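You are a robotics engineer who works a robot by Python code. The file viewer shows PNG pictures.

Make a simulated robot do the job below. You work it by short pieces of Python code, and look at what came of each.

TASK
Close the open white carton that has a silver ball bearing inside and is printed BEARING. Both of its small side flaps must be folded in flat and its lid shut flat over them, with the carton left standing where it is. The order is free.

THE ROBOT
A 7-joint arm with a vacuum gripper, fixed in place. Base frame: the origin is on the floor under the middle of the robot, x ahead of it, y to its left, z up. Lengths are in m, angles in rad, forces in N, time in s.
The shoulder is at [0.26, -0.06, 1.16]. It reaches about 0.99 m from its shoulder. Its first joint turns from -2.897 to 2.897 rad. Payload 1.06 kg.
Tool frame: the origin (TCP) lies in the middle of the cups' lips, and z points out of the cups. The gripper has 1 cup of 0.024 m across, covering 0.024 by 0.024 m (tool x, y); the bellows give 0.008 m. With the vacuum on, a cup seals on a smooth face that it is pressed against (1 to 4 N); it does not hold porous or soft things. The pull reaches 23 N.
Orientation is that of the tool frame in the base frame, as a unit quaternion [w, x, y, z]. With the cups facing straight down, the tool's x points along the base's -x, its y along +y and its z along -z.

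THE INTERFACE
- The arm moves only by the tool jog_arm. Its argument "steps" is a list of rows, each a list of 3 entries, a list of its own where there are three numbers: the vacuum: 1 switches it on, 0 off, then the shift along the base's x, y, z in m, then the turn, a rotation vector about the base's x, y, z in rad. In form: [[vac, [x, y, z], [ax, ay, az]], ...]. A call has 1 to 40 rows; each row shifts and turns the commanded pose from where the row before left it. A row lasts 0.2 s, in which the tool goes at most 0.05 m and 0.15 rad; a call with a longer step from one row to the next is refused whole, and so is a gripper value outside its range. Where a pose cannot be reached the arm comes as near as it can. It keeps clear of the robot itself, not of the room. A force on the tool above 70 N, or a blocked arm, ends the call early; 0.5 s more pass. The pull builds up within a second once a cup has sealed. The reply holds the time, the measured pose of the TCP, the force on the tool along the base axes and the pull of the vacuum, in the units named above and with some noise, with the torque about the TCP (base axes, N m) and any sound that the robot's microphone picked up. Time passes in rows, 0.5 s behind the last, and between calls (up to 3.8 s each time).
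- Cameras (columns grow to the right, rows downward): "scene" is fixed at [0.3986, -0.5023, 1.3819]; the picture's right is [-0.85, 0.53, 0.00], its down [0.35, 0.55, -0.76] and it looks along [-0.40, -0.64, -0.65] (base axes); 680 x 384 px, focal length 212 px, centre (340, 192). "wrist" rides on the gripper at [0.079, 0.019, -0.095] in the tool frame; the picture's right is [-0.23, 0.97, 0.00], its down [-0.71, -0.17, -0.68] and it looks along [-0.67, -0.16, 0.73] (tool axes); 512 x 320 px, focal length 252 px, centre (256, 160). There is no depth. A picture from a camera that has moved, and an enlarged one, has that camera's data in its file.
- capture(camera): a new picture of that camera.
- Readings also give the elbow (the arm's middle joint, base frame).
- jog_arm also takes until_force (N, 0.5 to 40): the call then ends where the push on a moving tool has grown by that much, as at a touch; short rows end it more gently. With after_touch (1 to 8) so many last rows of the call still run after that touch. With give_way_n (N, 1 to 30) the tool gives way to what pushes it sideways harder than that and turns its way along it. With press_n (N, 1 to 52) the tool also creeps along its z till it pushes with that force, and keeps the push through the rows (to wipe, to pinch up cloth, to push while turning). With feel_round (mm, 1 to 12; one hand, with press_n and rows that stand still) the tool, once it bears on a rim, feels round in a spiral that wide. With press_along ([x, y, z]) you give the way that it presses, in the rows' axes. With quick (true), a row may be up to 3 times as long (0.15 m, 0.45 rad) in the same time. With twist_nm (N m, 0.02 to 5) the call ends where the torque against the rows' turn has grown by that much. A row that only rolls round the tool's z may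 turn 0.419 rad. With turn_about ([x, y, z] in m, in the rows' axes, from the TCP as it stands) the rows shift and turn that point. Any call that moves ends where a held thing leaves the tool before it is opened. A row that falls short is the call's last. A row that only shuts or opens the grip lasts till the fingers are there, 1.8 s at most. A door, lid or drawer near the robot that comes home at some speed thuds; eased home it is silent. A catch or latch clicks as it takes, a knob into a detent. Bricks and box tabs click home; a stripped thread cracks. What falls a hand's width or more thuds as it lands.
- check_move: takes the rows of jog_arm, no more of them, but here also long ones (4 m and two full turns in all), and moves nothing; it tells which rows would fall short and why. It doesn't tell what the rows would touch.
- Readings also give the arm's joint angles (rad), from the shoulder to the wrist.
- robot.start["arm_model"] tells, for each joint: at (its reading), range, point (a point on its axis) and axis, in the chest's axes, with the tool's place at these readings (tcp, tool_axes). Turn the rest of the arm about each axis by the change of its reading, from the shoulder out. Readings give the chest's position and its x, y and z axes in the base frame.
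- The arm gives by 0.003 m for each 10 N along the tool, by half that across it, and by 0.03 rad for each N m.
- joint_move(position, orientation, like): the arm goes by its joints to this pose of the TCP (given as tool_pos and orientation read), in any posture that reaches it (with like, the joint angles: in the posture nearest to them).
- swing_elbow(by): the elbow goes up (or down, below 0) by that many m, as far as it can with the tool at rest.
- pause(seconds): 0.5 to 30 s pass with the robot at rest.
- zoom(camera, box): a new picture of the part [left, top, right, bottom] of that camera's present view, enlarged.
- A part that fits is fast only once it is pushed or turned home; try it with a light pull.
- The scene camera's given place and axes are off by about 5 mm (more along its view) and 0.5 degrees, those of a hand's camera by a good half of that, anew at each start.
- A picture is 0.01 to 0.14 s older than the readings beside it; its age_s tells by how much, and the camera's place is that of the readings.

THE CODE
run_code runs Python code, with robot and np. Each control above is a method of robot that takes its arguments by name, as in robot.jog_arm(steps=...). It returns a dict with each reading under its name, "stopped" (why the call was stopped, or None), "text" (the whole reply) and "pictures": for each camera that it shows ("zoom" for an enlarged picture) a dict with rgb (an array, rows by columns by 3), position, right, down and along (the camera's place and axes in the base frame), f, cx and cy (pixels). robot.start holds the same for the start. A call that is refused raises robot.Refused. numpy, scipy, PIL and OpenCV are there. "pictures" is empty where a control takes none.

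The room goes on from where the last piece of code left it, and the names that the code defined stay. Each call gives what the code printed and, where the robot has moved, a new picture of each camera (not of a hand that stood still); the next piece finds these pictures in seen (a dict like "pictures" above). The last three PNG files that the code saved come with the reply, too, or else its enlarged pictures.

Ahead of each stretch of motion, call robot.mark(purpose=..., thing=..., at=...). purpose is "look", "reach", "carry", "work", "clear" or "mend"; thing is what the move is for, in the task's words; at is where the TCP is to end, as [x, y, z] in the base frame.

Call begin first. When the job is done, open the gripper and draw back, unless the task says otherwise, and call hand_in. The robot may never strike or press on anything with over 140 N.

Request:
begin()

```text
The code runs in /workdir/runs/start0.
clock: 0.0
tool_pos: [-0.0364, -0.4566, 1.0424]
orientation: [0.001, 0.0, 1.0, 0.001]
force: [-0.9, -0.2, 0.4]
moment: [0.01, 0.01, -0.01]
pull: 0.2
joint angles: [2.056, 0.503, -0.028, 1.969, 0.021, 0.67, -2.098]
elbow: [0.1478, -0.2664, 1.5032]
chest position: [0.2612, -0.0016, 1.1586]
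chest axes: [[1.0, 0.0002, -0.0005], [-0.0002, 1.0, 0.001], [0.0005, -0.001, 1.0]]
at 0 s; pictures: scene, wrist
```

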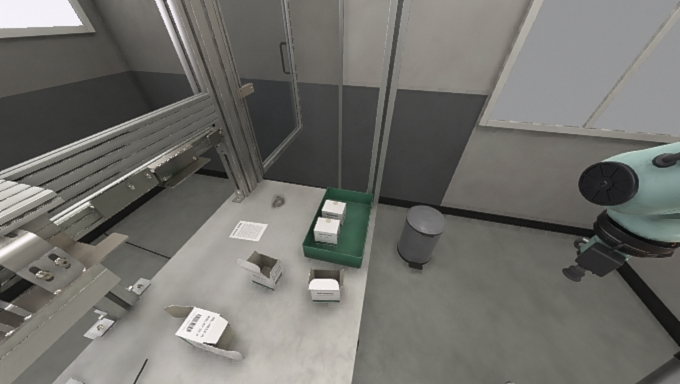

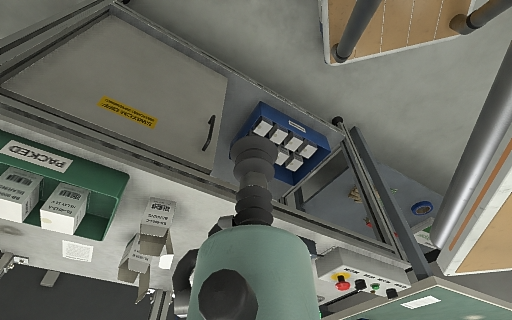

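```python
print(robot.start.keys())
print(robot.start['arm_model'])
for k,v in robot.start['pictures'].items():
    print(k,{a:b for a,b in v.items() if a!='rgb'})
from PIL import Image
def sv(p,name):
    Image.fromarray(np.asarray(p['rgb']).astype(np.uint8)).save(name)
def zm(cam,box,name):
    r=robot.zoom(camera=cam,box=box); p=r['pictures']['zoom']; sv(p,name); return p
z1=zm('scene',[290,250,360,315],'z1.png')
z2=zm('scene',[225,235,300,300],'z2.png')
z3=zm('scene',[150,290,255,375],'z3.png')
print({a:b for a,b in z1.items() if a!='rgb'}, z1['rgb'].shape)
```

```text
dict_keys(['stopped', 'text', 'clock', 'tool_pos', 'orientation', 'force', 'moment', 'pull', 'joint angles', 'elbow', 'chest position', 'chest axes', 'pictures', 'arm_model'])
{'at': [2.05582, 0.50248, -0.02793, 1.96908, 0.02164, 0.67056, -2.09736], 'range': [[-2.86234, 2.86234], [-1.46608, 2.05949], [-2.56563, 2.56563], [0.03491, 2.56563], [-2.86234, 2.86234], [-2.00713, 2.00713], [-3.00197, 3.00197]], 'point': [[-0.0005, -0.059, -0.1495], [-0.0006, -0.0588, 0.0005], [-0.0285, -0.1115, 0.1093], [-0.1107, -0.2647, 0.344], [-0.1621, -0.355, 0.2767], [-0.2987, -0.4549, 0.0814], [-0.2986, -0.455, 0.0114]], 'axis': [[0.0005, -0.001, -1.0], [0.8847, -0.4662, 0.0009], [-0.2249, -0.4251, 0.8767], [0.8729, -0.4877, -0.0125], [-0.3118, -0.538, -0.7832], [0.8646, -0.5024, 0.001], [0.0005, -0.001, -1.0]], 'slides': [False, False, False, False, False, False, False], 'tcp': [-0.2986, -0.4551, -0.1166], 'tool_axes': [[-1.0, -0.0002, -0.0005], [-0.0002, 1.0, -0.001], [0.0005, -0.001, -1.0]]}
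scene {'position': array([ 0.3986, -0.5023,  1.3819]), 'right': array([-0.8466,  0.5323,  0.    ]), 'down': array([ 0.3477,  0.553 , -0.7572]), 'along': array([-0.4031, -0.641 , -0.6532]), 'f': 211.9, 'cx': 340.0, 'cy': 192.0, 'age_s': 0.103}
wrist {'position': array([-0.1183, -0.439 ,  1.1369]), 'right': array([0.235, 0.972, 0.001]), 'down': array([ 0.7078, -0.1718,  0.6852]), 'along': array([ 0.6661, -0.1604, -0.7284]), 'f': 252.5, 'cx': 256.0, 'cy': 160.0, 'age_s': 0.043}
{'position': array([ 0.3986, -0.5023,  1.3819]), 'right': array([-0.8466,  0.5323,  0.    ]), 'down': array([ 0.3477,  0.553 , -0.7572]), 'along': array([-0.4031, -0.641 , -0.6532]), 'f': 1251.8, 'cx': 428.6, 'cy': -342.6, 'age_s': 0.103} (384, 680, 3)
at 0 s; pictures: z1.png, z2.png, z3.png
```

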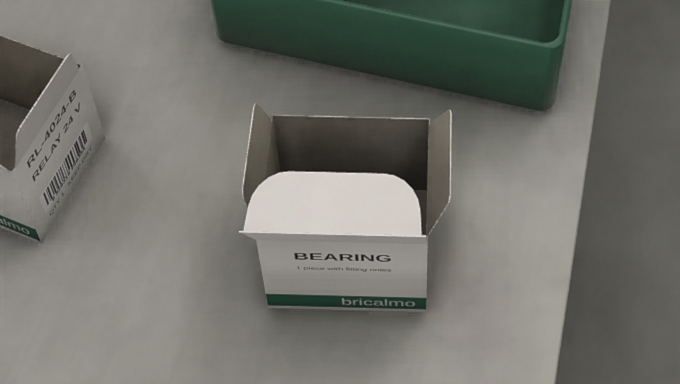

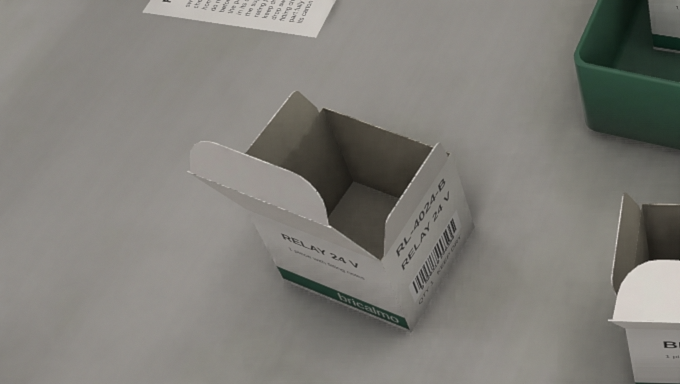

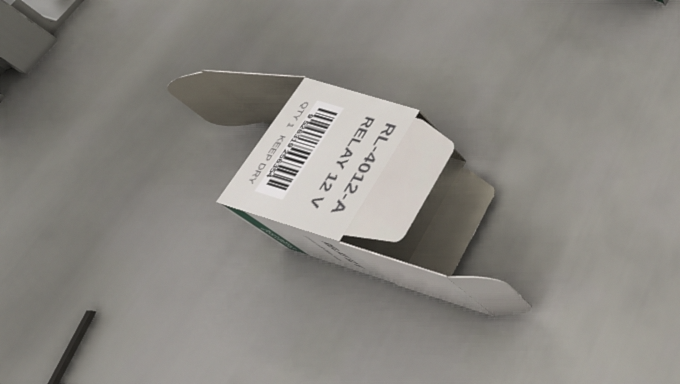

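```python
w1=zm('wrist',[105,185,195,300],'w1.png')
w2=zm('wrist',[125,190,185,255],'w2.png')
z4=zm('scene',[215,175,395,320],'z4.png')
for p in (w1,w2,z4): print({a:b for a,b in p.items() if a!='rgb'}, p['rgb'].shape)
```

```text
{'position': array([-0.1183, -0.439 ,  1.1369]), 'right': array([0.235, 0.972, 0.001]), 'down': array([ 0.7078, -0.1718,  0.6852]), 'along': array([ 0.6661, -0.1604, -0.7284]), 'f': 702.7, 'cx': 551.0, 'cy': -69.6, 'age_s': 0.043} (320, 512, 3)
{'position': array([-0.1183, -0.439 ,  1.1369]), 'right': array([0.235, 0.972, 0.001]), 'down': array([ 0.7078, -0.1718,  0.6852]), 'along': array([ 0.6661, -0.1604, -0.7284]), 'f': 1243.3, 'cx': 753.2, 'cy': -147.7, 'age_s': 0.043} (320, 512, 3)
{'position': array([ 0.3986, -0.5023,  1.3819]), 'right': array([-0.8466,  0.5323,  0.    ]), 'down': array([ 0.3477,  0.553 , -0.7572]), 'along': array([-0.4031, -0.641 , -0.6532]), 'f': 561.1, 'cx': 432.7, 'cy': 45.0, 'age_s': 0.103} (384, 680, 3)
at 0 s; pictures: w1.png, w2.png, z4.png
```

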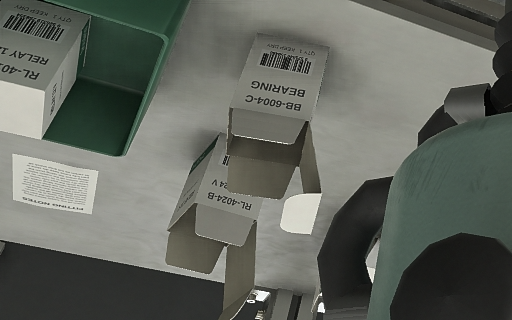

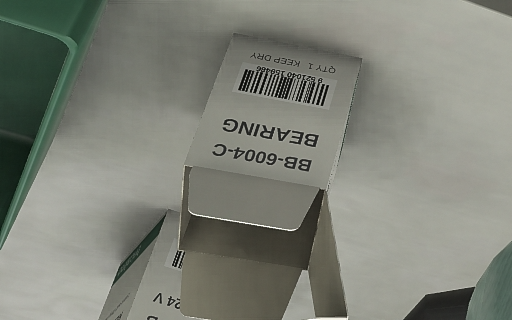

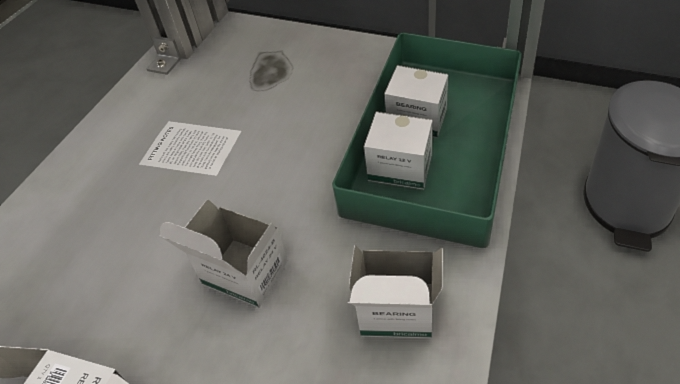

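```python
import cv2
from PIL import ImageDraw
def big(p,name,box=None,s=2,grid=True,pts=None,gain=1.0):
    im=np.asarray(p['rgb']).astype(np.float32)
    im=np.clip(255*(im/255)**(1/gain),0,255).astype(np.uint8)
    im=Image.fromarray(im)
    if box is None: box=(0,0,im.width,im.height)
    im=im.crop(box).resize((int((box[2]-box[0])*s),int((box[3]-box[1])*s)),Image.BICUBIC)
    d=ImageDraw.Draw(im)
    if grid:
        for x in range((box[0]//20+1)*20,box[2],20):
            d.line([((x-box[0])*s,0),((x-box[0])*s,6)],fill=(255,255,0)); d.text(((x-box[0])*s-8,7),str(x),fill=(255,255,0))
        for y in range((box[1]//20+1)*20,box[3],20):
            d.line([(0,(y-box[1])*s),(6,(y-box[1])*s)],fill=(255,255,0)); d.text((8,(y-box[1])*s-5),str(y),fill=(255,255,0))
        for x in range((box[0]//20+1)*20,box[2],20):
            for y in range((box[1]//20+1)*20,box[3],20):
                d.point([((x-box[0])*s,(y-box[1])*s)],fill=(255,255,0))
    if pts is not None:
        for poly,col in pts:
            uv=[proj(p,q) for q in poly]
            uv=[((u-box[0])*s,(v-box[1])*s) for u,v in uv]
            if len(uv)>1: d.line(uv,fill=col)
            else: d.ellipse([uv[0][0]-2,uv[0][1]-2,uv[0][0]+2,uv[0][1]+2],outline=col)
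    im.save(name)
def proj(p,X):
    d=np.asarray(X)-p['position']; z=d@p['along']
    return np.array([p['cx']+p['f']*(d@p['right'])/z, p['cy']+p['f']*(d@p['down'])/z])
def ray(p,u,v):
    d=p['along']+p['right']*(u-p['cx'])/p['f']+p['down']*(v-p['cy'])/p['f']; return p['position'],d/np.linalg.norm(d)
def tri(*obs):
    A=np.zeros((3,3));b=np.zeros(3)
    rs=[ray(*o) for o in obs]
    for o,d in rs:
        M=np.eye(3)-np.outer(d,d);A+=M;b+=M@o
    X=np.linalg.solve(A,b)
    return X,[round(float(np.linalg.norm(np.cross(X-o,d))),4) for o,d in rs]
def onz(p,u,v,z):
    o,d=ray(p,u,v); return o+d*(z-o[2])/d[2]
w3=zm('wrist',[115,192,195,272],'tmp.png')
big(z1,'a.png',(220,80,480,330),4,gain=1.3)
big(w3,'b.png',(140,0,370,320),3.5,gain=1.5)
w4=zm('wrist',[55,235,100,265],'tmp.png')
z5=zm('scene',[225,215,272,247],'tmp.png')
Image.fromarray(z5['rgb']).rotate(100,expand=True).resize((1000,1400),Image.BICUBIC).save('c.png')
import os; os.remove('tmp.png')
```

```text
at 0 s; pictures: a.png, b.png, c.png
```

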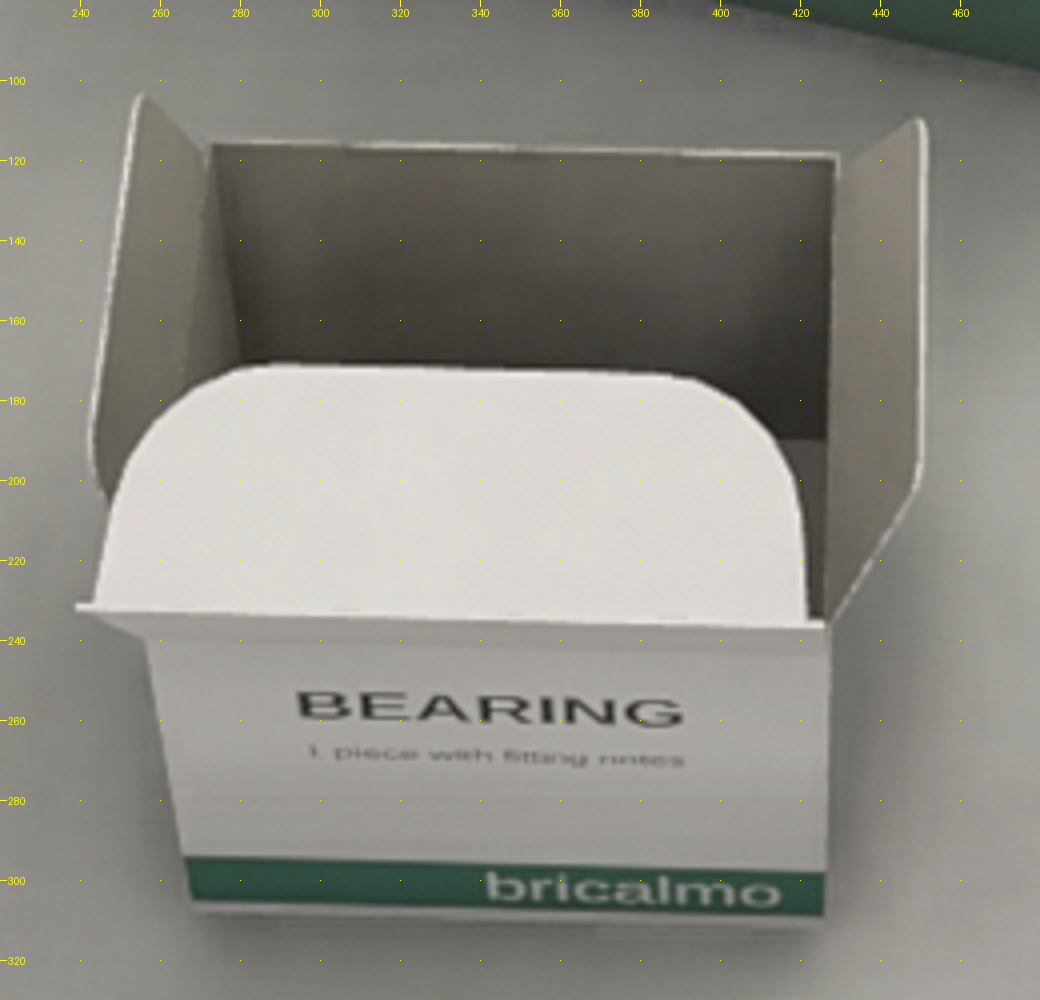

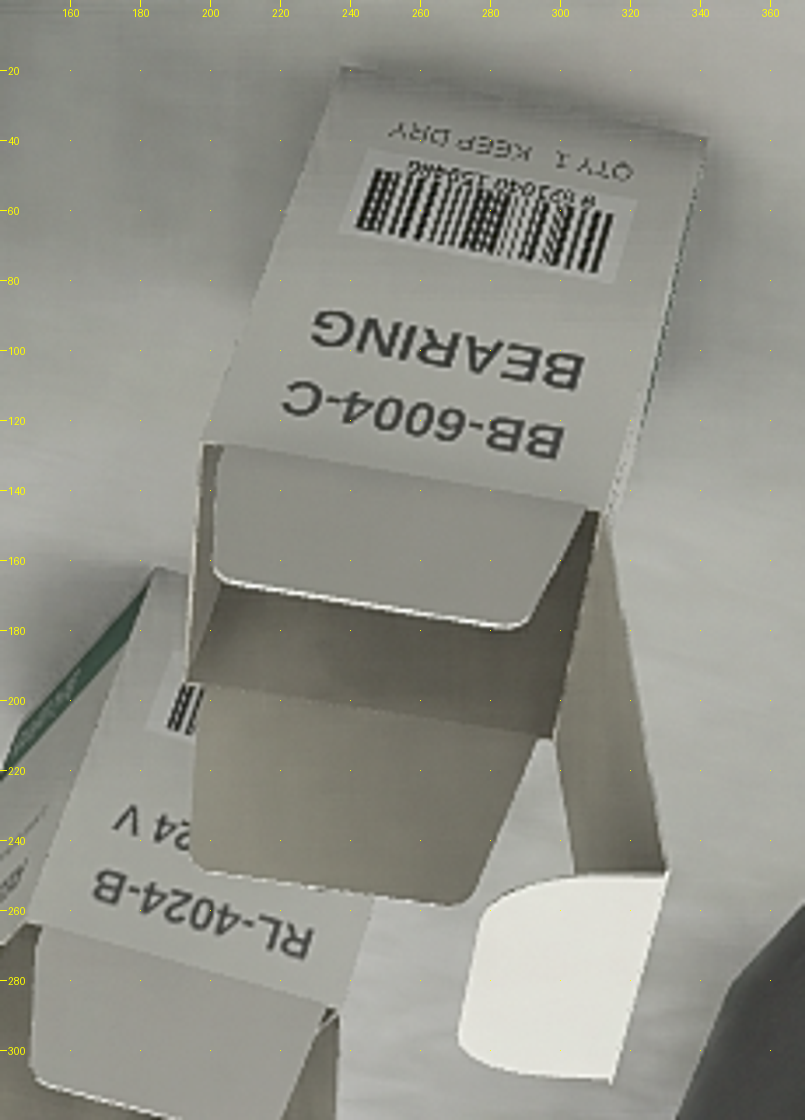

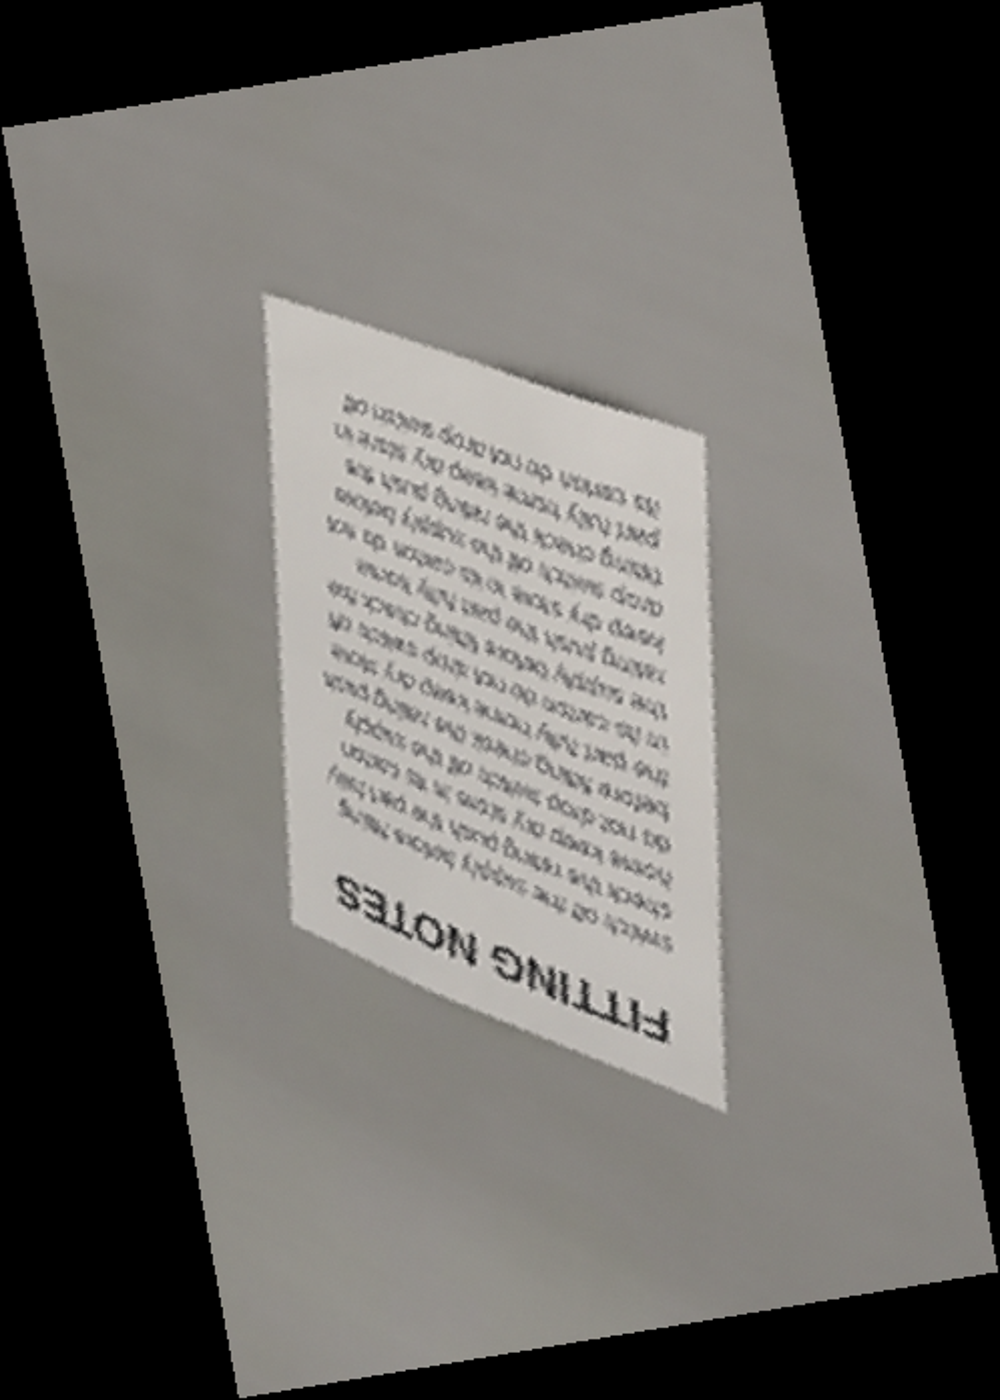

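```python
np.set_printoptions(precision=4,suppress=True)
obs={'FL':((272,115.7),(193.4,194.9)),'FR':((429.5,118.7),(198,126)),'BR':((427.5,244.2),(312.3,146)),'BL':((256.2,239.5),(298.6,211.4)),
'LidR':((427,235.5),(330.9,249.1)),'LidL':((239,231.3),(314.9,309.4)),'BRb':((425.7,311.2),(342,39.4)),
'flapR_f':((450.5,110),(202,165.5)),'flapR_b':((449.7,199),(289,179)),'flapL_f':((255,104),(196,247.5)),'flapL_b':((242.5,193),(273,258)),
'tuckR':((388,173.5),(278,262)),'tuckL':((285,171),(271,296))}
P={}
for k,(a,b) in obs.items():
    P[k],e=tri((z1,*a),(w3,*b)); print(k,P[k],e)
for a,b in [('FL','FR'),('BL','BR'),('FR','BR'),('FL','BL'),('BR','BRb'),('BR','LidR'),('BL','LidL'),('LidL','LidR')]:
    print(a,b,np.linalg.norm(P[a]-P[b]),P[b]-P[a])
t1=zm('scene',[540,130,680,300],'t1.png')
t2=zm('scene',[555,225,645,290],'t2.png')
t3=zm('wrist',[150,120,350,320],'t3.png')
```

```text
FL [ 0.3016 -0.7895  0.8625] [0.0049, 0.0049]
FR [ 0.2427 -0.7508  0.863 ] [0.0052, 0.0052]
BR [ 0.2729 -0.7052  0.8626] [0.0059, 0.0059]
BL [ 0.332  -0.7442  0.8618] [0.0052, 0.0052]
LidR [ 0.2836 -0.6882  0.9131] [0.0052, 0.0052]
LidL [ 0.3426 -0.7269  0.9124] [0.0047, 0.0047]
BRb [ 0.2737 -0.7058  0.7964] [0.0061, 0.0061]
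flapR_f [ 0.2401 -0.7381  0.8875] [0.0053, 0.0053]
flapR_b [ 0.2616 -0.7057  0.887 ] [0.0051, 0.0051]
flapL_f [ 0.3101 -0.784   0.8882] [0.0046, 0.0046]
flapL_b [ 0.3317 -0.752   0.8874] [0.0048, 0.0048]
tuckR [ 0.2843 -0.7151  0.9158] [0.0049, 0.0049]
tuckL [ 0.3176 -0.7372  0.9152] [0.0046, 0.0046]
FL FR 0.07049520059291797 [-0.0589  0.0387  0.0006]
BL BR 0.0709232343801814 [-0.0592  0.0391  0.0008]
FR BR 0.05473297762568612 [ 0.0302  0.0456 -0.0004]
FL BL 0.054575258140341636 [ 0.0305  0.0453 -0.0006]
BR BRb 0.06624577466366396 [ 0.0009 -0.0006 -0.0662]
BR LidR 0.05432035154532754 [0.0107 0.017  0.0505]
BL LidL 0.05449853083156032 [0.0106 0.0173 0.0506]
LidL LidR 0.07063961685260932 [-0.0591  0.0387  0.0007]
at 0 s; pictures: t1.png, t2.png, t3.png
```

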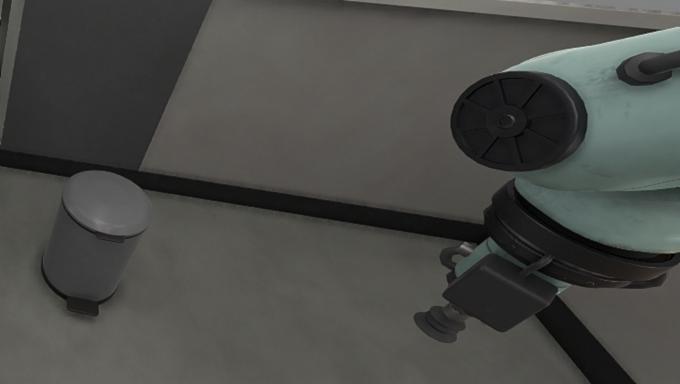

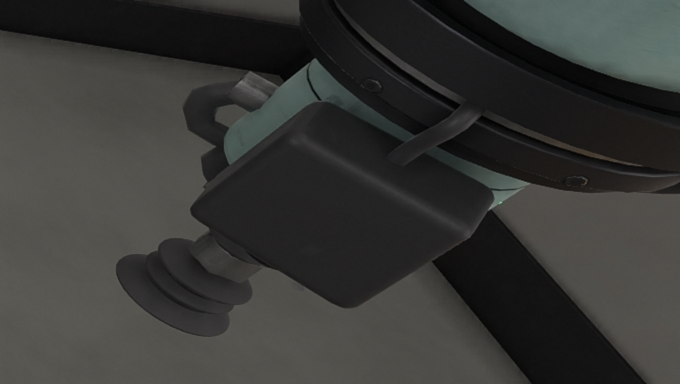

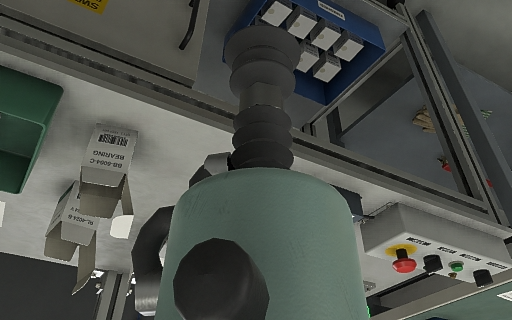

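```python
from scipy.spatial.transform import Rotation as Rot
C=(P['FL']+P['FR']+P['BL']+P['BR'])/4
U=(P['FL']-P['FR']+P['BL']-P['BR']);U[2]=0;U/=np.linalg.norm(U);Z=np.array([0,0,1.]);V=np.cross(Z,U)
print(C,U,V,np.degrees(np.arctan2(U[1],U[0])))
def loc(X): return np.array([(X-C)@U,(X-C)@V,X[2]-C[2]])
def W(u,v,z): return C+u*U+v*V+z*Z
for n,uv,z in [('relayFL',(323,108),.8625),('relayFR',(448,153),.8625),('relayBR',(382,260),.8625),('relayLidR',(333,229),.912),('relayLidL',(187,172),.912),('relayflap',(440,143),.888),('relayflapb',(388,215),.888)]:
    print(n,loc(onz(z2,*uv,z)))
for n,uv,z in [('tray1',(333,186),.85),('tray2',(493,219),.85)]:
    print(n,loc(onz(z4,*uv,z)))
# tool shape overlay
T0=np.array(robot.start['tool_pos'])
def circ(c,r): return [c+r*np.array([np.cos(a),np.sin(a),0]) for a in np.linspace(0,2*np.pi,33)]
polys=[(circ(T0,0.012),(255,0,0)),(circ(T0+Z*0.02,0.012),(255,128,0)),(circ(T0+Z*0.05,0.021),(0,255,0)),(circ(T0+Z*0.10,0.045),(0,128,255))]
big(t2,'a.png',None,2,pts=polys,gain=1.6)
big(robot.start['pictures']['wrist'],'b.png',(150,120,350,320),4,pts=polys[:3],gain=1.4)
zz=zm('scene',[0,300,150,384],'c.png')
yaw=np.arctan2(U[1],U[0])
tgt=W(-0.068,-0.004,0.14)
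print(robot.check_move(steps=[[0,list(tgt-T0),[0,0,yaw]],[0,[0,0,-0.12],[0,0,0]],[0,list(U*0.13),[0,0,0]]])['text'])
```

```text
[ 0.2873 -0.7474  0.8625] [ 0.8353 -0.5498  0.    ] [ 0.5498  0.8353 -0.    ] -33.35649051791896
relayFL [ 0.1911 -0.0677  0.    ]
relayFR [ 0.1261 -0.0452  0.    ]
relayBR [0.1426 0.0063 0.    ]
relayLidR [0.1479 0.0188 0.0495]
relayLidL [ 0.2156 -0.0047  0.0495]
relayflap [ 0.1225 -0.0348  0.0255]
relayflapb [ 0.1363 -0.0005  0.0255]
tray1 [ 0.078  -0.1056 -0.0125]
tray2 [-0.0993 -0.0675 -0.0125]
every row is in reach
at 0 s; pictures: scene, wrist, a.png, b.png, c.png
```

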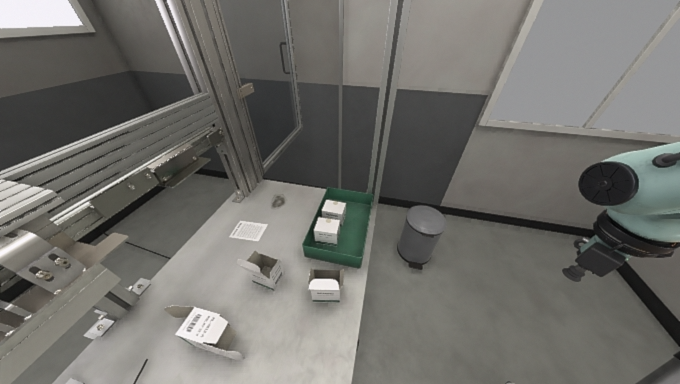

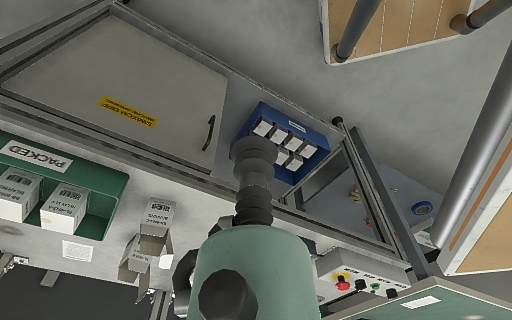

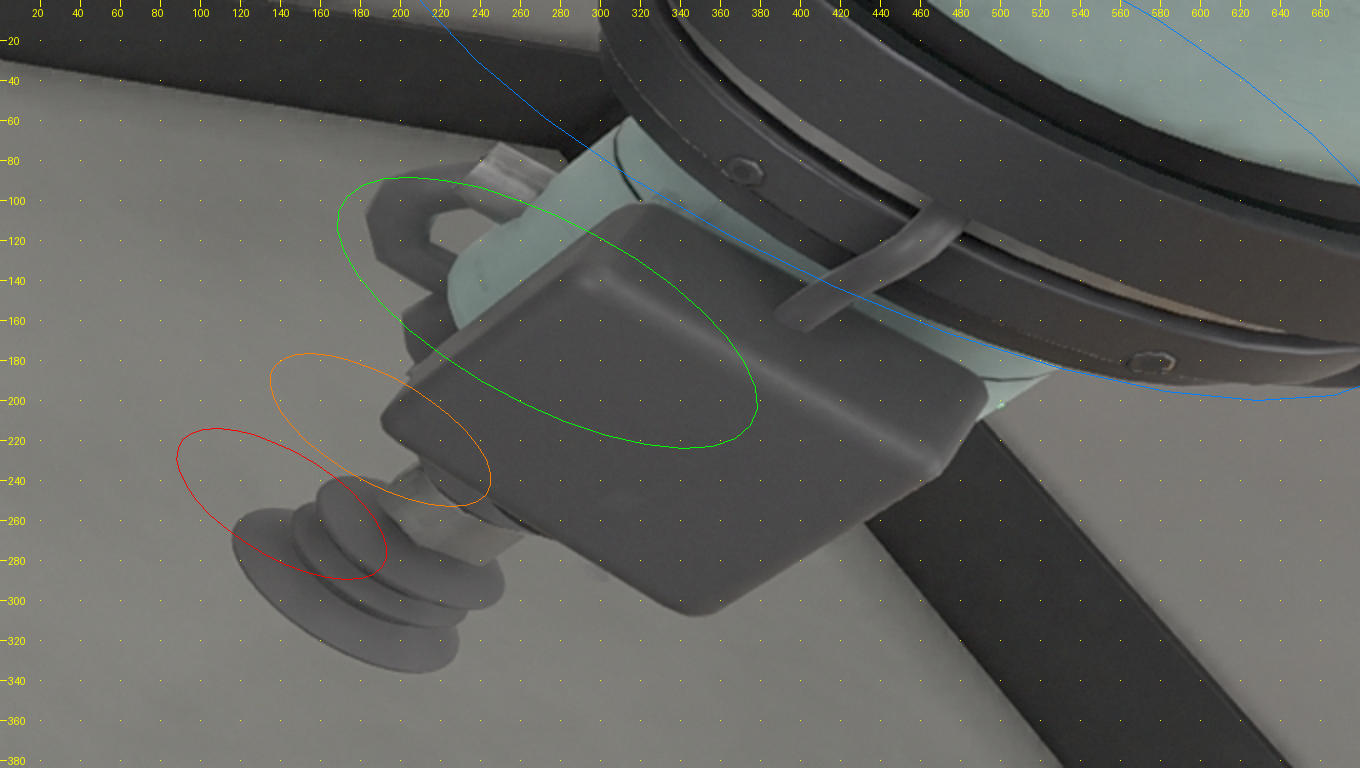

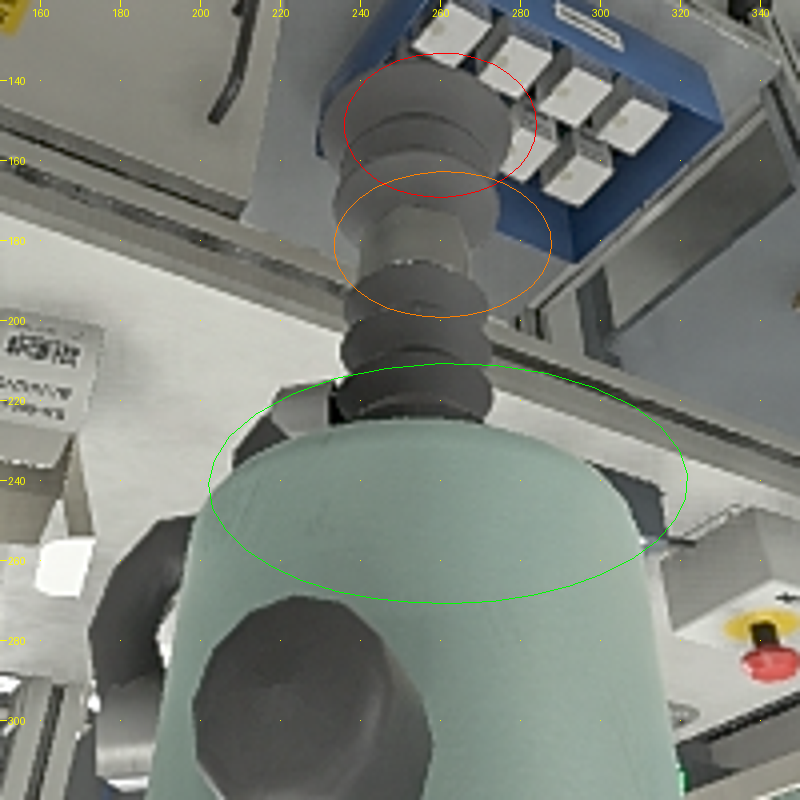

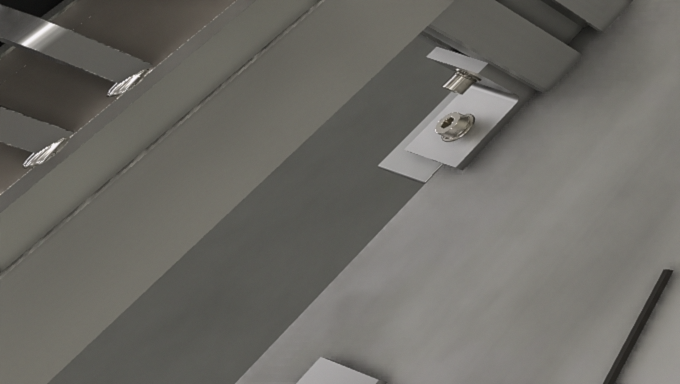

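```python
cmd=T0.copy()
log=[]
def go(pts,rots=None,vac=0,**kw):
    global cmd
    rows=[];prev=cmd.copy()
    for i,q in enumerate(pts):
        rows.append([vac,[float(x) for x in (q-prev)],[0,0,0] if rots is None else [float(x) for x in rots[i]]]);prev=np.array(q)
    r=robot.jog_arm(steps=rows,**kw)
    cmd=prev if r['stopped'] is None else np.array(r['tool_pos'])
    log.append(r);print(r['text']);print('local',loc(np.array(r['tool_pos'])),'cmd',loc(cmd))
    return r
def ease(n): 
    t=np.linspace(0,1,n+1)[1:]; return 0.5-0.5*np.cos(np.pi*t)
tgt=W(-0.072,-0.003,0.115)
ctrl=np.array([tgt[0]-0.03,tgt[1]+0.028,1.05])
s=ease(20)
pts=[(1-t)**2*T0+2*t*(1-t)*ctrl+t*t*tgt for t in s]
print(max(np.linalg.norm(np.diff(np.array([T0]+pts),axis=0),axis=1)))
rots=[[0,0,yaw*d] for d in np.diff(np.r_[0,s])]
robot.mark(purpose='reach',thing='near side flap of the BEARING carton',at=[float(x) for x in tgt])
r=go(pts,rots)
```

```text
0.034339150925103465
clock: 4.9
tool_pos: [0.2235, -0.7119, 0.9781]
orientation: [-0.001, 0.285, 0.959, 0.0]
force: [0.2, 0.4, 0.3]
moment: [0.0, 0.01, 0.01]
pull: 0.0
joint angles: [1.463, 0.899, -0.099, 1.386, 0.101, 0.86, -1.012]
elbow: [0.2933, -0.4065, 1.3849]
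joints allow a turn about the tool's z of: [4.538, -2.793]
chest position: [0.2605, -0.0005, 1.159]
chest axes: [[1.0, 0.0, -0.0007], [0.0, 1.0, 0.0015], [0.0007, -0.0015, 1.0]]
local [-0.0728 -0.0054  0.1156] cmd [-0.072 -0.003  0.115]
at 5 s; pictures: scene, wrist
```

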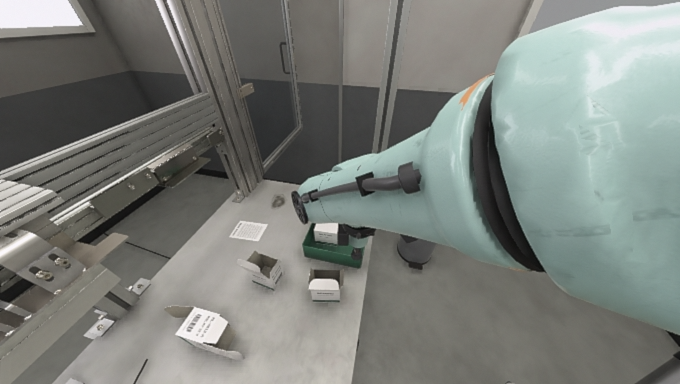

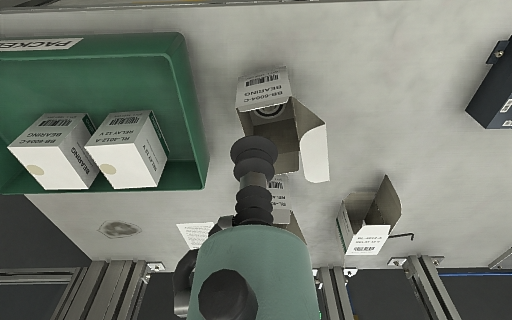

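```python
r=robot.zoom(camera='wrist',box=[186,60,386,190]);w5=r['pictures']['zoom'];print(r['text'])
print({a:b for a,b in w5.items() if a!='rgb'})
w6=zm('wrist',[225,62,325,128],'tmp.png')
w7=zm('wrist',[240,120,340,186],'tmp.png')
z6=zm('scene',[295,235,385,310],'tmp.png');os.remove('tmp.png')
big(w6,'a.png',None,2.5,gain=1.4)
big(w7,'b.png',None,2.5,gain=1.4)
big(z6,'c.png',(180,0,560,384),3,gain=1.5)
for p in (w6,w7): print(p['position'],p['right'],p['along'])
```

```text
2.46 times; it has an f, cx and cy of its own
{'position': array([ 0.1677, -0.6513,  1.0737]), 'right': array([0.7276, 0.686 , 0.0004]), 'down': array([ 0.5003, -0.531 ,  0.6838]), 'along': array([ 0.4694, -0.4974, -0.7295]), 'f': 621.6, 'cx': 182.2, 'cy': 246.2, 'age_s': 0.022}
[ 0.1677 -0.6513  1.0737] [0.7276 0.686  0.0004] [ 0.4694 -0.4974 -0.7295]
[ 0.1677 -0.6513  1.0737] [0.7276 0.686  0.0004] [ 0.4694 -0.4974 -0.7295]
at 5 s; pictures: a.png, b.png, c.png
```

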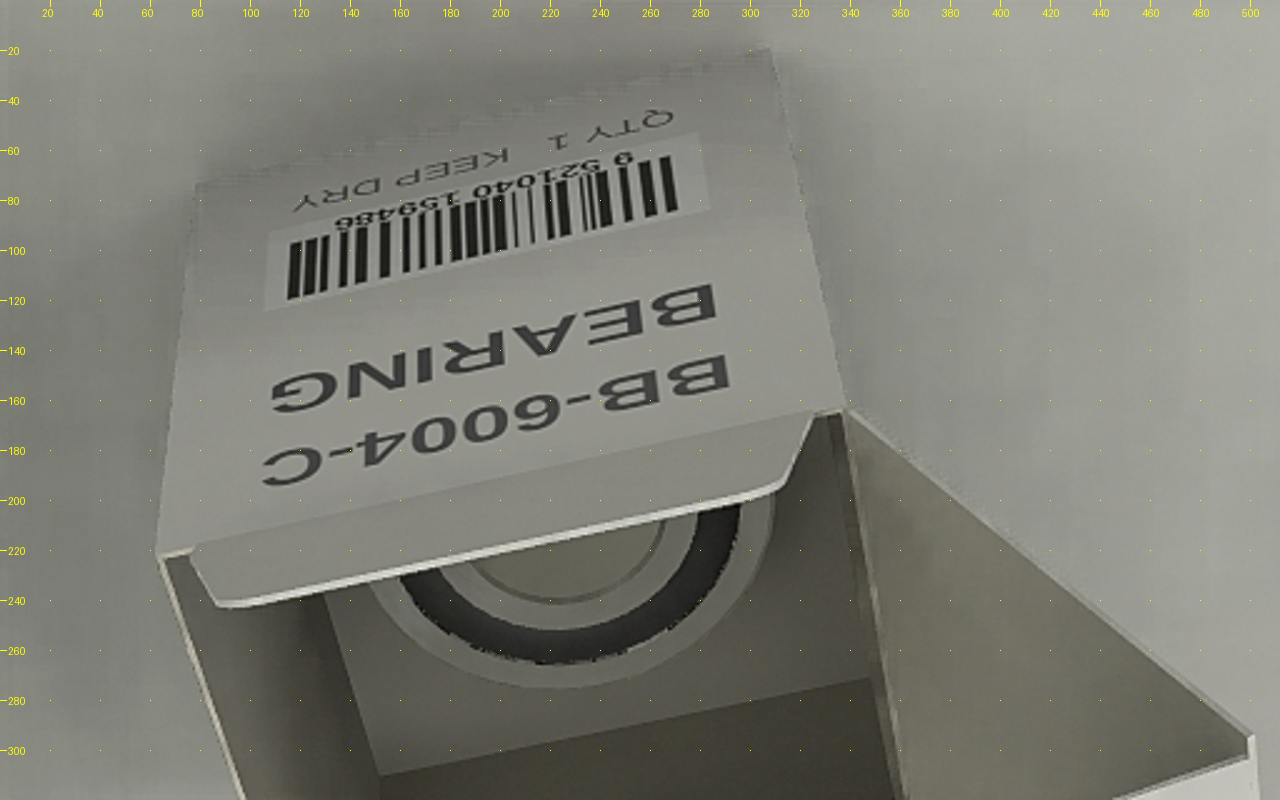

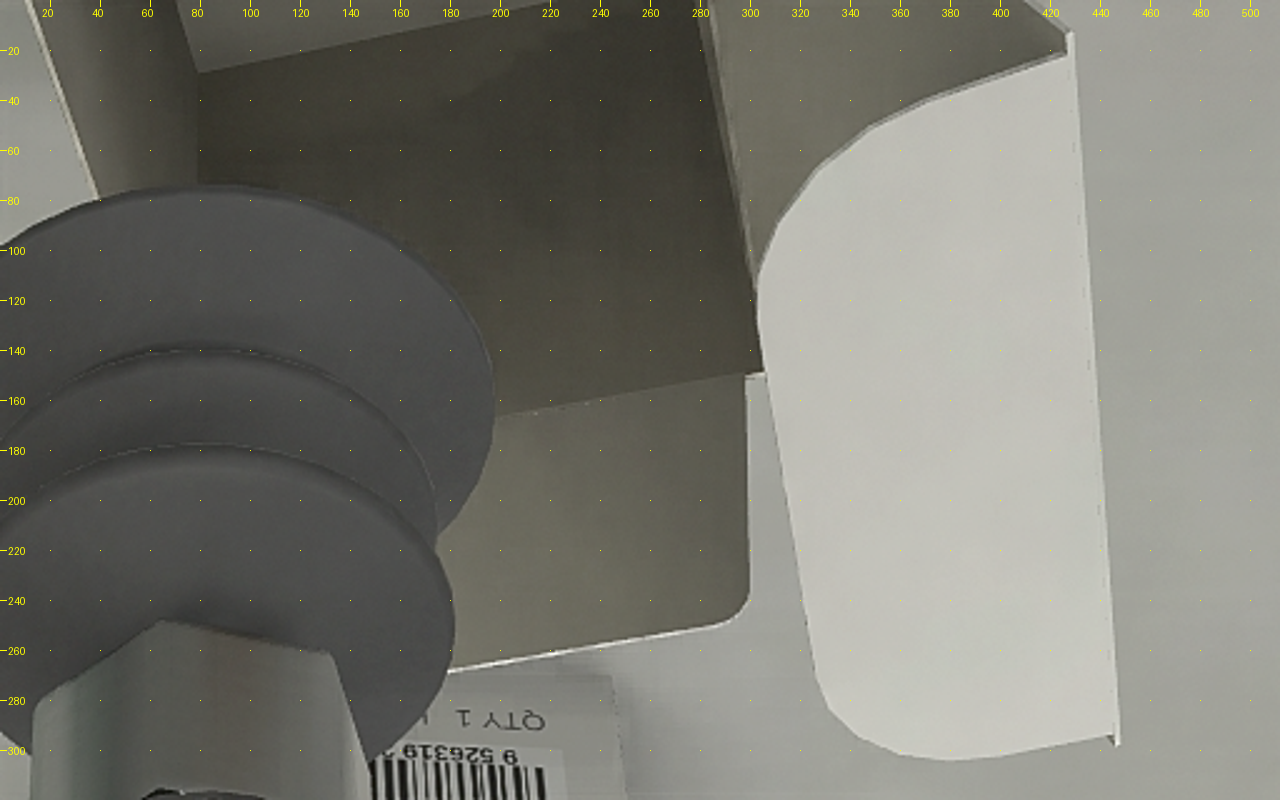

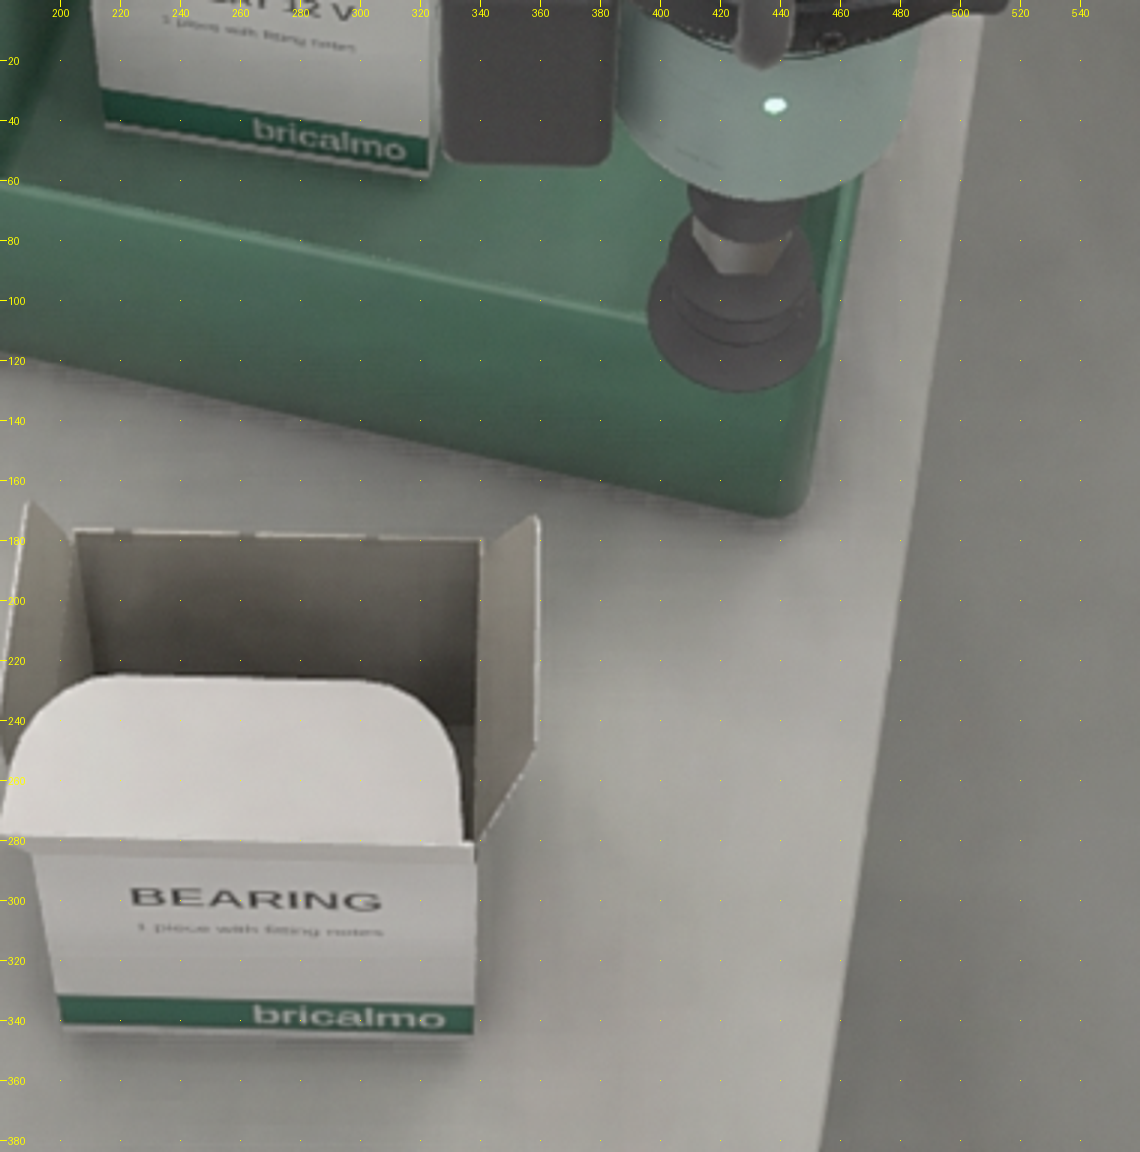

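```python
from scipy.optimize import least_squares
wc=zm('wrist',[210,120,300,176],'tmp.png');os.remove('tmp.png')
big(wc,'a.png',None,2.5,gain=1.5)
T1=np.array(log[-1]['tool_pos'])
def corr(p,e):
    q=dict(p);M=np.array([p['right'],p['down'],p['along']]).T
    q['position']=p['position']+M@e[:3]
    M2=M@Rot.from_rotvec(e[3:6]).as_matrix()
    q['right'],q['down'],q['along']=M2.T
    return q
def model(x):
    c=x[0:3];a=x[3];w,d,h,L,th=x[4:9]
    u=np.array([np.cos(a),np.sin(a),0]);v=np.cross(Z,u)
    f=lambda a,b,cc:c+a*u+b*v+cc*Z
    return {'FL':f(w/2,-d/2,0),'FR':f(-w/2,-d/2,0),'BL':f(w/2,d/2,0),'BR':f(-w/2,d/2,0),'BRb':f(-w/2,d/2,-h),'BLb':f(w/2,d/2,-h),'FRb':f(-w/2,-d/2,-h),'FLb':f(w/2,-d/2,-h),
     'LidR':f(-w/2,d/2-L*np.cos(th),L*np.sin(th)),'LidL':f(w/2,d/2-L*np.cos(th),L*np.sin(th))}
OB=[]
for k in ['FL','FR','BR','BL','LidR','LidL','BRb']:
    OB.append(('s',z1,k,obs[k][0]));OB.append(('w',w3,k,obs[k][1]))
OB+=[('s',z1,'BLb',(268.2,307.5)),('w',w3,'FRb',(237.7,18.9)),
('w',w6,'FR',(62.5,222)),('w',w6,'BR',(339,163)),('w',w6,'BRb',(307.5,19)),('w',w6,'FRb',(78.5,74)),('w',w6,'LidR',(500.5,294)),('w',w7,'LidL',(447,298)),('w',w7,'BL',(306,150))]
CUP=[('s',t2,T0,{'l':116,'r':229.5,'b':336.5}),('s',z6,T1,{'l':395.7,'r':454,'b':130.7}),('w',w7,T1,{'r':198,'t':74}),('w',t3,T0,{'l':224.5,'r':300,'t':24})]
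def res(x):
    m=model(x);E={'s':x[9:15],'w':x[15:21]};o=[]
    for c,p,k,uv in OB: o+=list((proj(corr(p,E[c]),m[k])-uv)/(1.0 if p in () else 1.5))
    for c,p,T,ex in CUP:
        q=corr(p,E[c]);uv=np.array([proj(q,X) for X in circ(T,x[21])])
        e={'l':uv[:,0].min(),'r':uv[:,0].max(),'t':uv[:,1].min(),'b':uv[:,1].max()}
        o+=[(e[k]-v)/2 for k,v in ex.items()]
    o+=list(x[9:12]/[.005,.005,.008])+list(x[12:15]/.009)+list(x[15:18]/[.003,.003,.004])+list(x[18:21]/.005)+[(x[21]-.012)/.0002]
    return np.array(o)
x0=np.r_[C,yaw,.0705,.0546,.066,.0545,1.95,np.zeros(12),.012]
S=least_squares(res,x0,x_scale=0.01);X=S.x
print(X);print(np.sqrt(np.diag(np.linalg.inv(S.jac.T@S.jac))));print(S.fun.round(1))
```

```text
[ 0.2826 -0.7504  0.866  -0.5772  0.0693  0.0544  0.0655  0.0539  1.9586
 -0.0011 -0.0035  0.0083  0.0087  0.0016 -0.0067  0.0003 -0.0024 -0.0044
 -0.0012  0.0021  0.0012  0.0125]
[0.0006 0.0006 0.0012 0.0028 0.0004 0.0003 0.0006 0.0004 0.0051 0.0019
 0.002  0.0014 0.0039 0.0037 0.0021 0.0004 0.0004 0.0012 0.0021 0.0019
 0.002  0.0001]
[ 0.1  0.2 -0.3 -0.  -0.4  0.4 -0.   0.1 -0.7 -0.8  0.3  0.1  0.5 -0.2
 -0.2  0.1 -0.7  0.4  0.  -0.4  0.1  0.5 -0.5 -0.2 -0.  -0.1  0.3  0.3
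  0.6  0.1  0.5  0.2 -0.3 -0.1 -0.7 -0.2 -0.1  0.4 -0.2 -0.5  0.2 -0.4
 -0.4  1.   1.3 -0.3  0.3 -0.2  0.   0.1  0.5 -0.9 -2.4 -0.9  3.6  4.3
  2.5 -0.2 -0.7  1.   1.   0.2 -0.7  0.1 -0.8 -1.1 -0.2  0.4  0.2  2.3]
at 5 s; pictures: a.png
```

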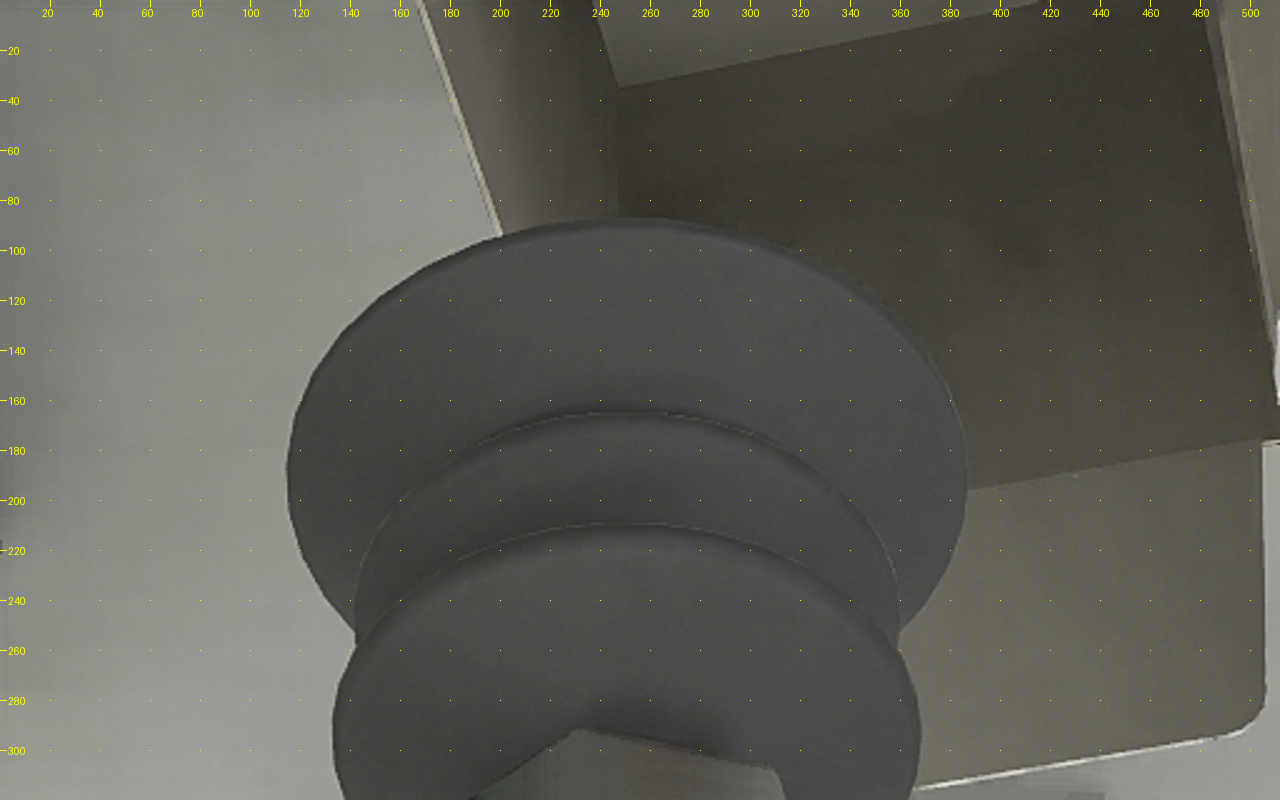

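```python
def setframe(X):
    global C,U,V,ES,EW
    C=X[:3].copy();U=np.array([np.cos(X[3]),np.sin(X[3]),0]);V=np.cross(Z,U);ES=X[9:15];EW=X[15:21]
setframe(X)
for k,(a,b) in obs.items():
    q,e=tri((corr(z1,ES),*a),(corr(w3,EW),*b));print(k,loc(q),e)
tgt=W(-0.063,-0.003,0.020)
robot.mark(purpose='reach',thing='near side flap of the BEARING carton',at=[float(x) for x in tgt])
st=cmd.copy()
r=go([st+(tgt-st)*t for t in ease(9)])
```

```text
FL [ 0.0347 -0.0272  0.    ] [0.0002, 0.0002]
FR [-0.035  -0.0273  0.0001] [0.0001, 0.0001]
BR [-0.0351  0.0273 -0.0001] [0.0004, 0.0004]
BL [ 0.035   0.0272 -0.0003] [0.0, 0.0]
LidR [-0.0351  0.0476  0.0503] [0.0, 0.0]
LidL [0.0346 0.0477 0.0501] [0.0003, 0.0003]
BRb [-0.0347  0.027  -0.0659] [0.0001, 0.0001]
flapR_f [-0.0438 -0.018   0.0245] [0.0001, 0.0001]
flapR_b [-0.0438  0.0208  0.0242] [0.0002, 0.0002]
flapL_f [ 0.0389 -0.0177  0.0257] [0.0003, 0.0003]
flapL_b [0.0392 0.0207 0.0251] [0.0002, 0.0002]
tuckR [-0.0197  0.0256  0.0531] [0.0001, 0.0001]
tuckL [0.0197 0.0254 0.0527] [0.0003, 0.0003]
clock: 7.0
tool_pos: [0.2257, -0.7187, 0.8865]
orientation: [-0.001, 0.286, 0.958, 0.001]
force: [0.1, 1.2, 0.3]
moment: [-0.03, 0.03, -0.02]
pull: 0.1
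joint angles: [1.471, 1.063, -0.082, 1.332, 0.103, 0.75, -1.009]
elbow: [0.295, -0.4394, 1.329]
joints allow a turn about the tool's z of: [4.538, -2.793]
chest position: [0.2606, -0.0007, 1.159]
chest axes: [[1.0, 0.0, -0.0007], [0.0, 1.0, 0.0016], [0.0007, -0.0016, 1.0]]
local [-0.065  -0.0045  0.0205] cmd [-0.063 -0.003  0.02 ]
at 7 s; pictures: scene, wrist
```

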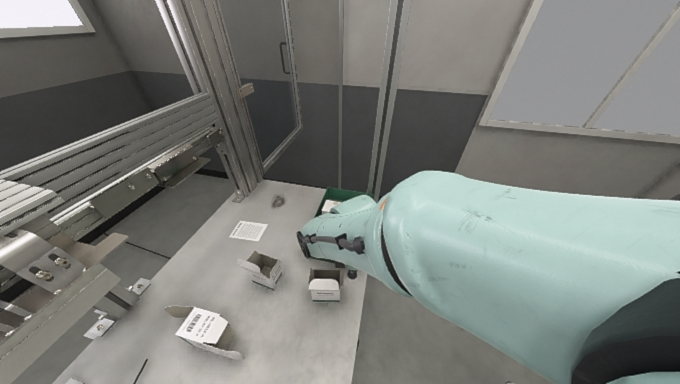

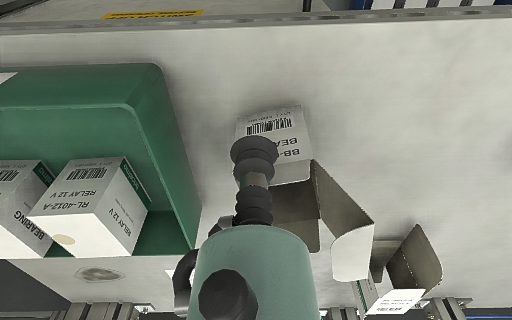

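```python
def wire(X,fr=None,fl=None,th=None):
    x=X.copy()
    if th is not None: x[8]=np.radians(th)
    m=model(x);o=[([m[k] for k in ['FL','FR','BR','BL','FL']],(255,0,0)),([m[k] for k in ['BR','LidR','LidL','BL']],(0,255,0)),([m[k] for k in ['FR','FRb','BRb','BR']],(255,0,0))]
    for sg,angs in ((-1,fr),(1,fl)):
        if angs is None: continue
        for a in np.atleast_1d(angs):
            a=np.radians(a);f=lambda r,v:W(sg*(0.0345-r*np.cos(a)),v,r*np.sin(a))
            o.append(([f(0,-0.0245),f(0.026,-0.020),f(0.026,0.021),f(0,0.025)],(0,200,255)))
    return o
def zq(cam,box): return robot.zoom(camera=cam,box=box)['pictures']['zoom']
w8=zq('wrist',[200,90,400,290]);z7=zq('scene',[295,250,375,310])
T2=np.array(log[-1]['tool_pos'])
big(corr(w8,EW),'a.png',(96,0,416,320),3.5,pts=wire(X,110,100),gain=1.3)
big(corr(z7,ES),'b.png',(130,40,560,370),3,pts=wire(X,110,100)+[(circ(T2,.0125),(255,0,255))],gain=1.5)
```

```text
at 7 s; pictures: a.png, b.png
```

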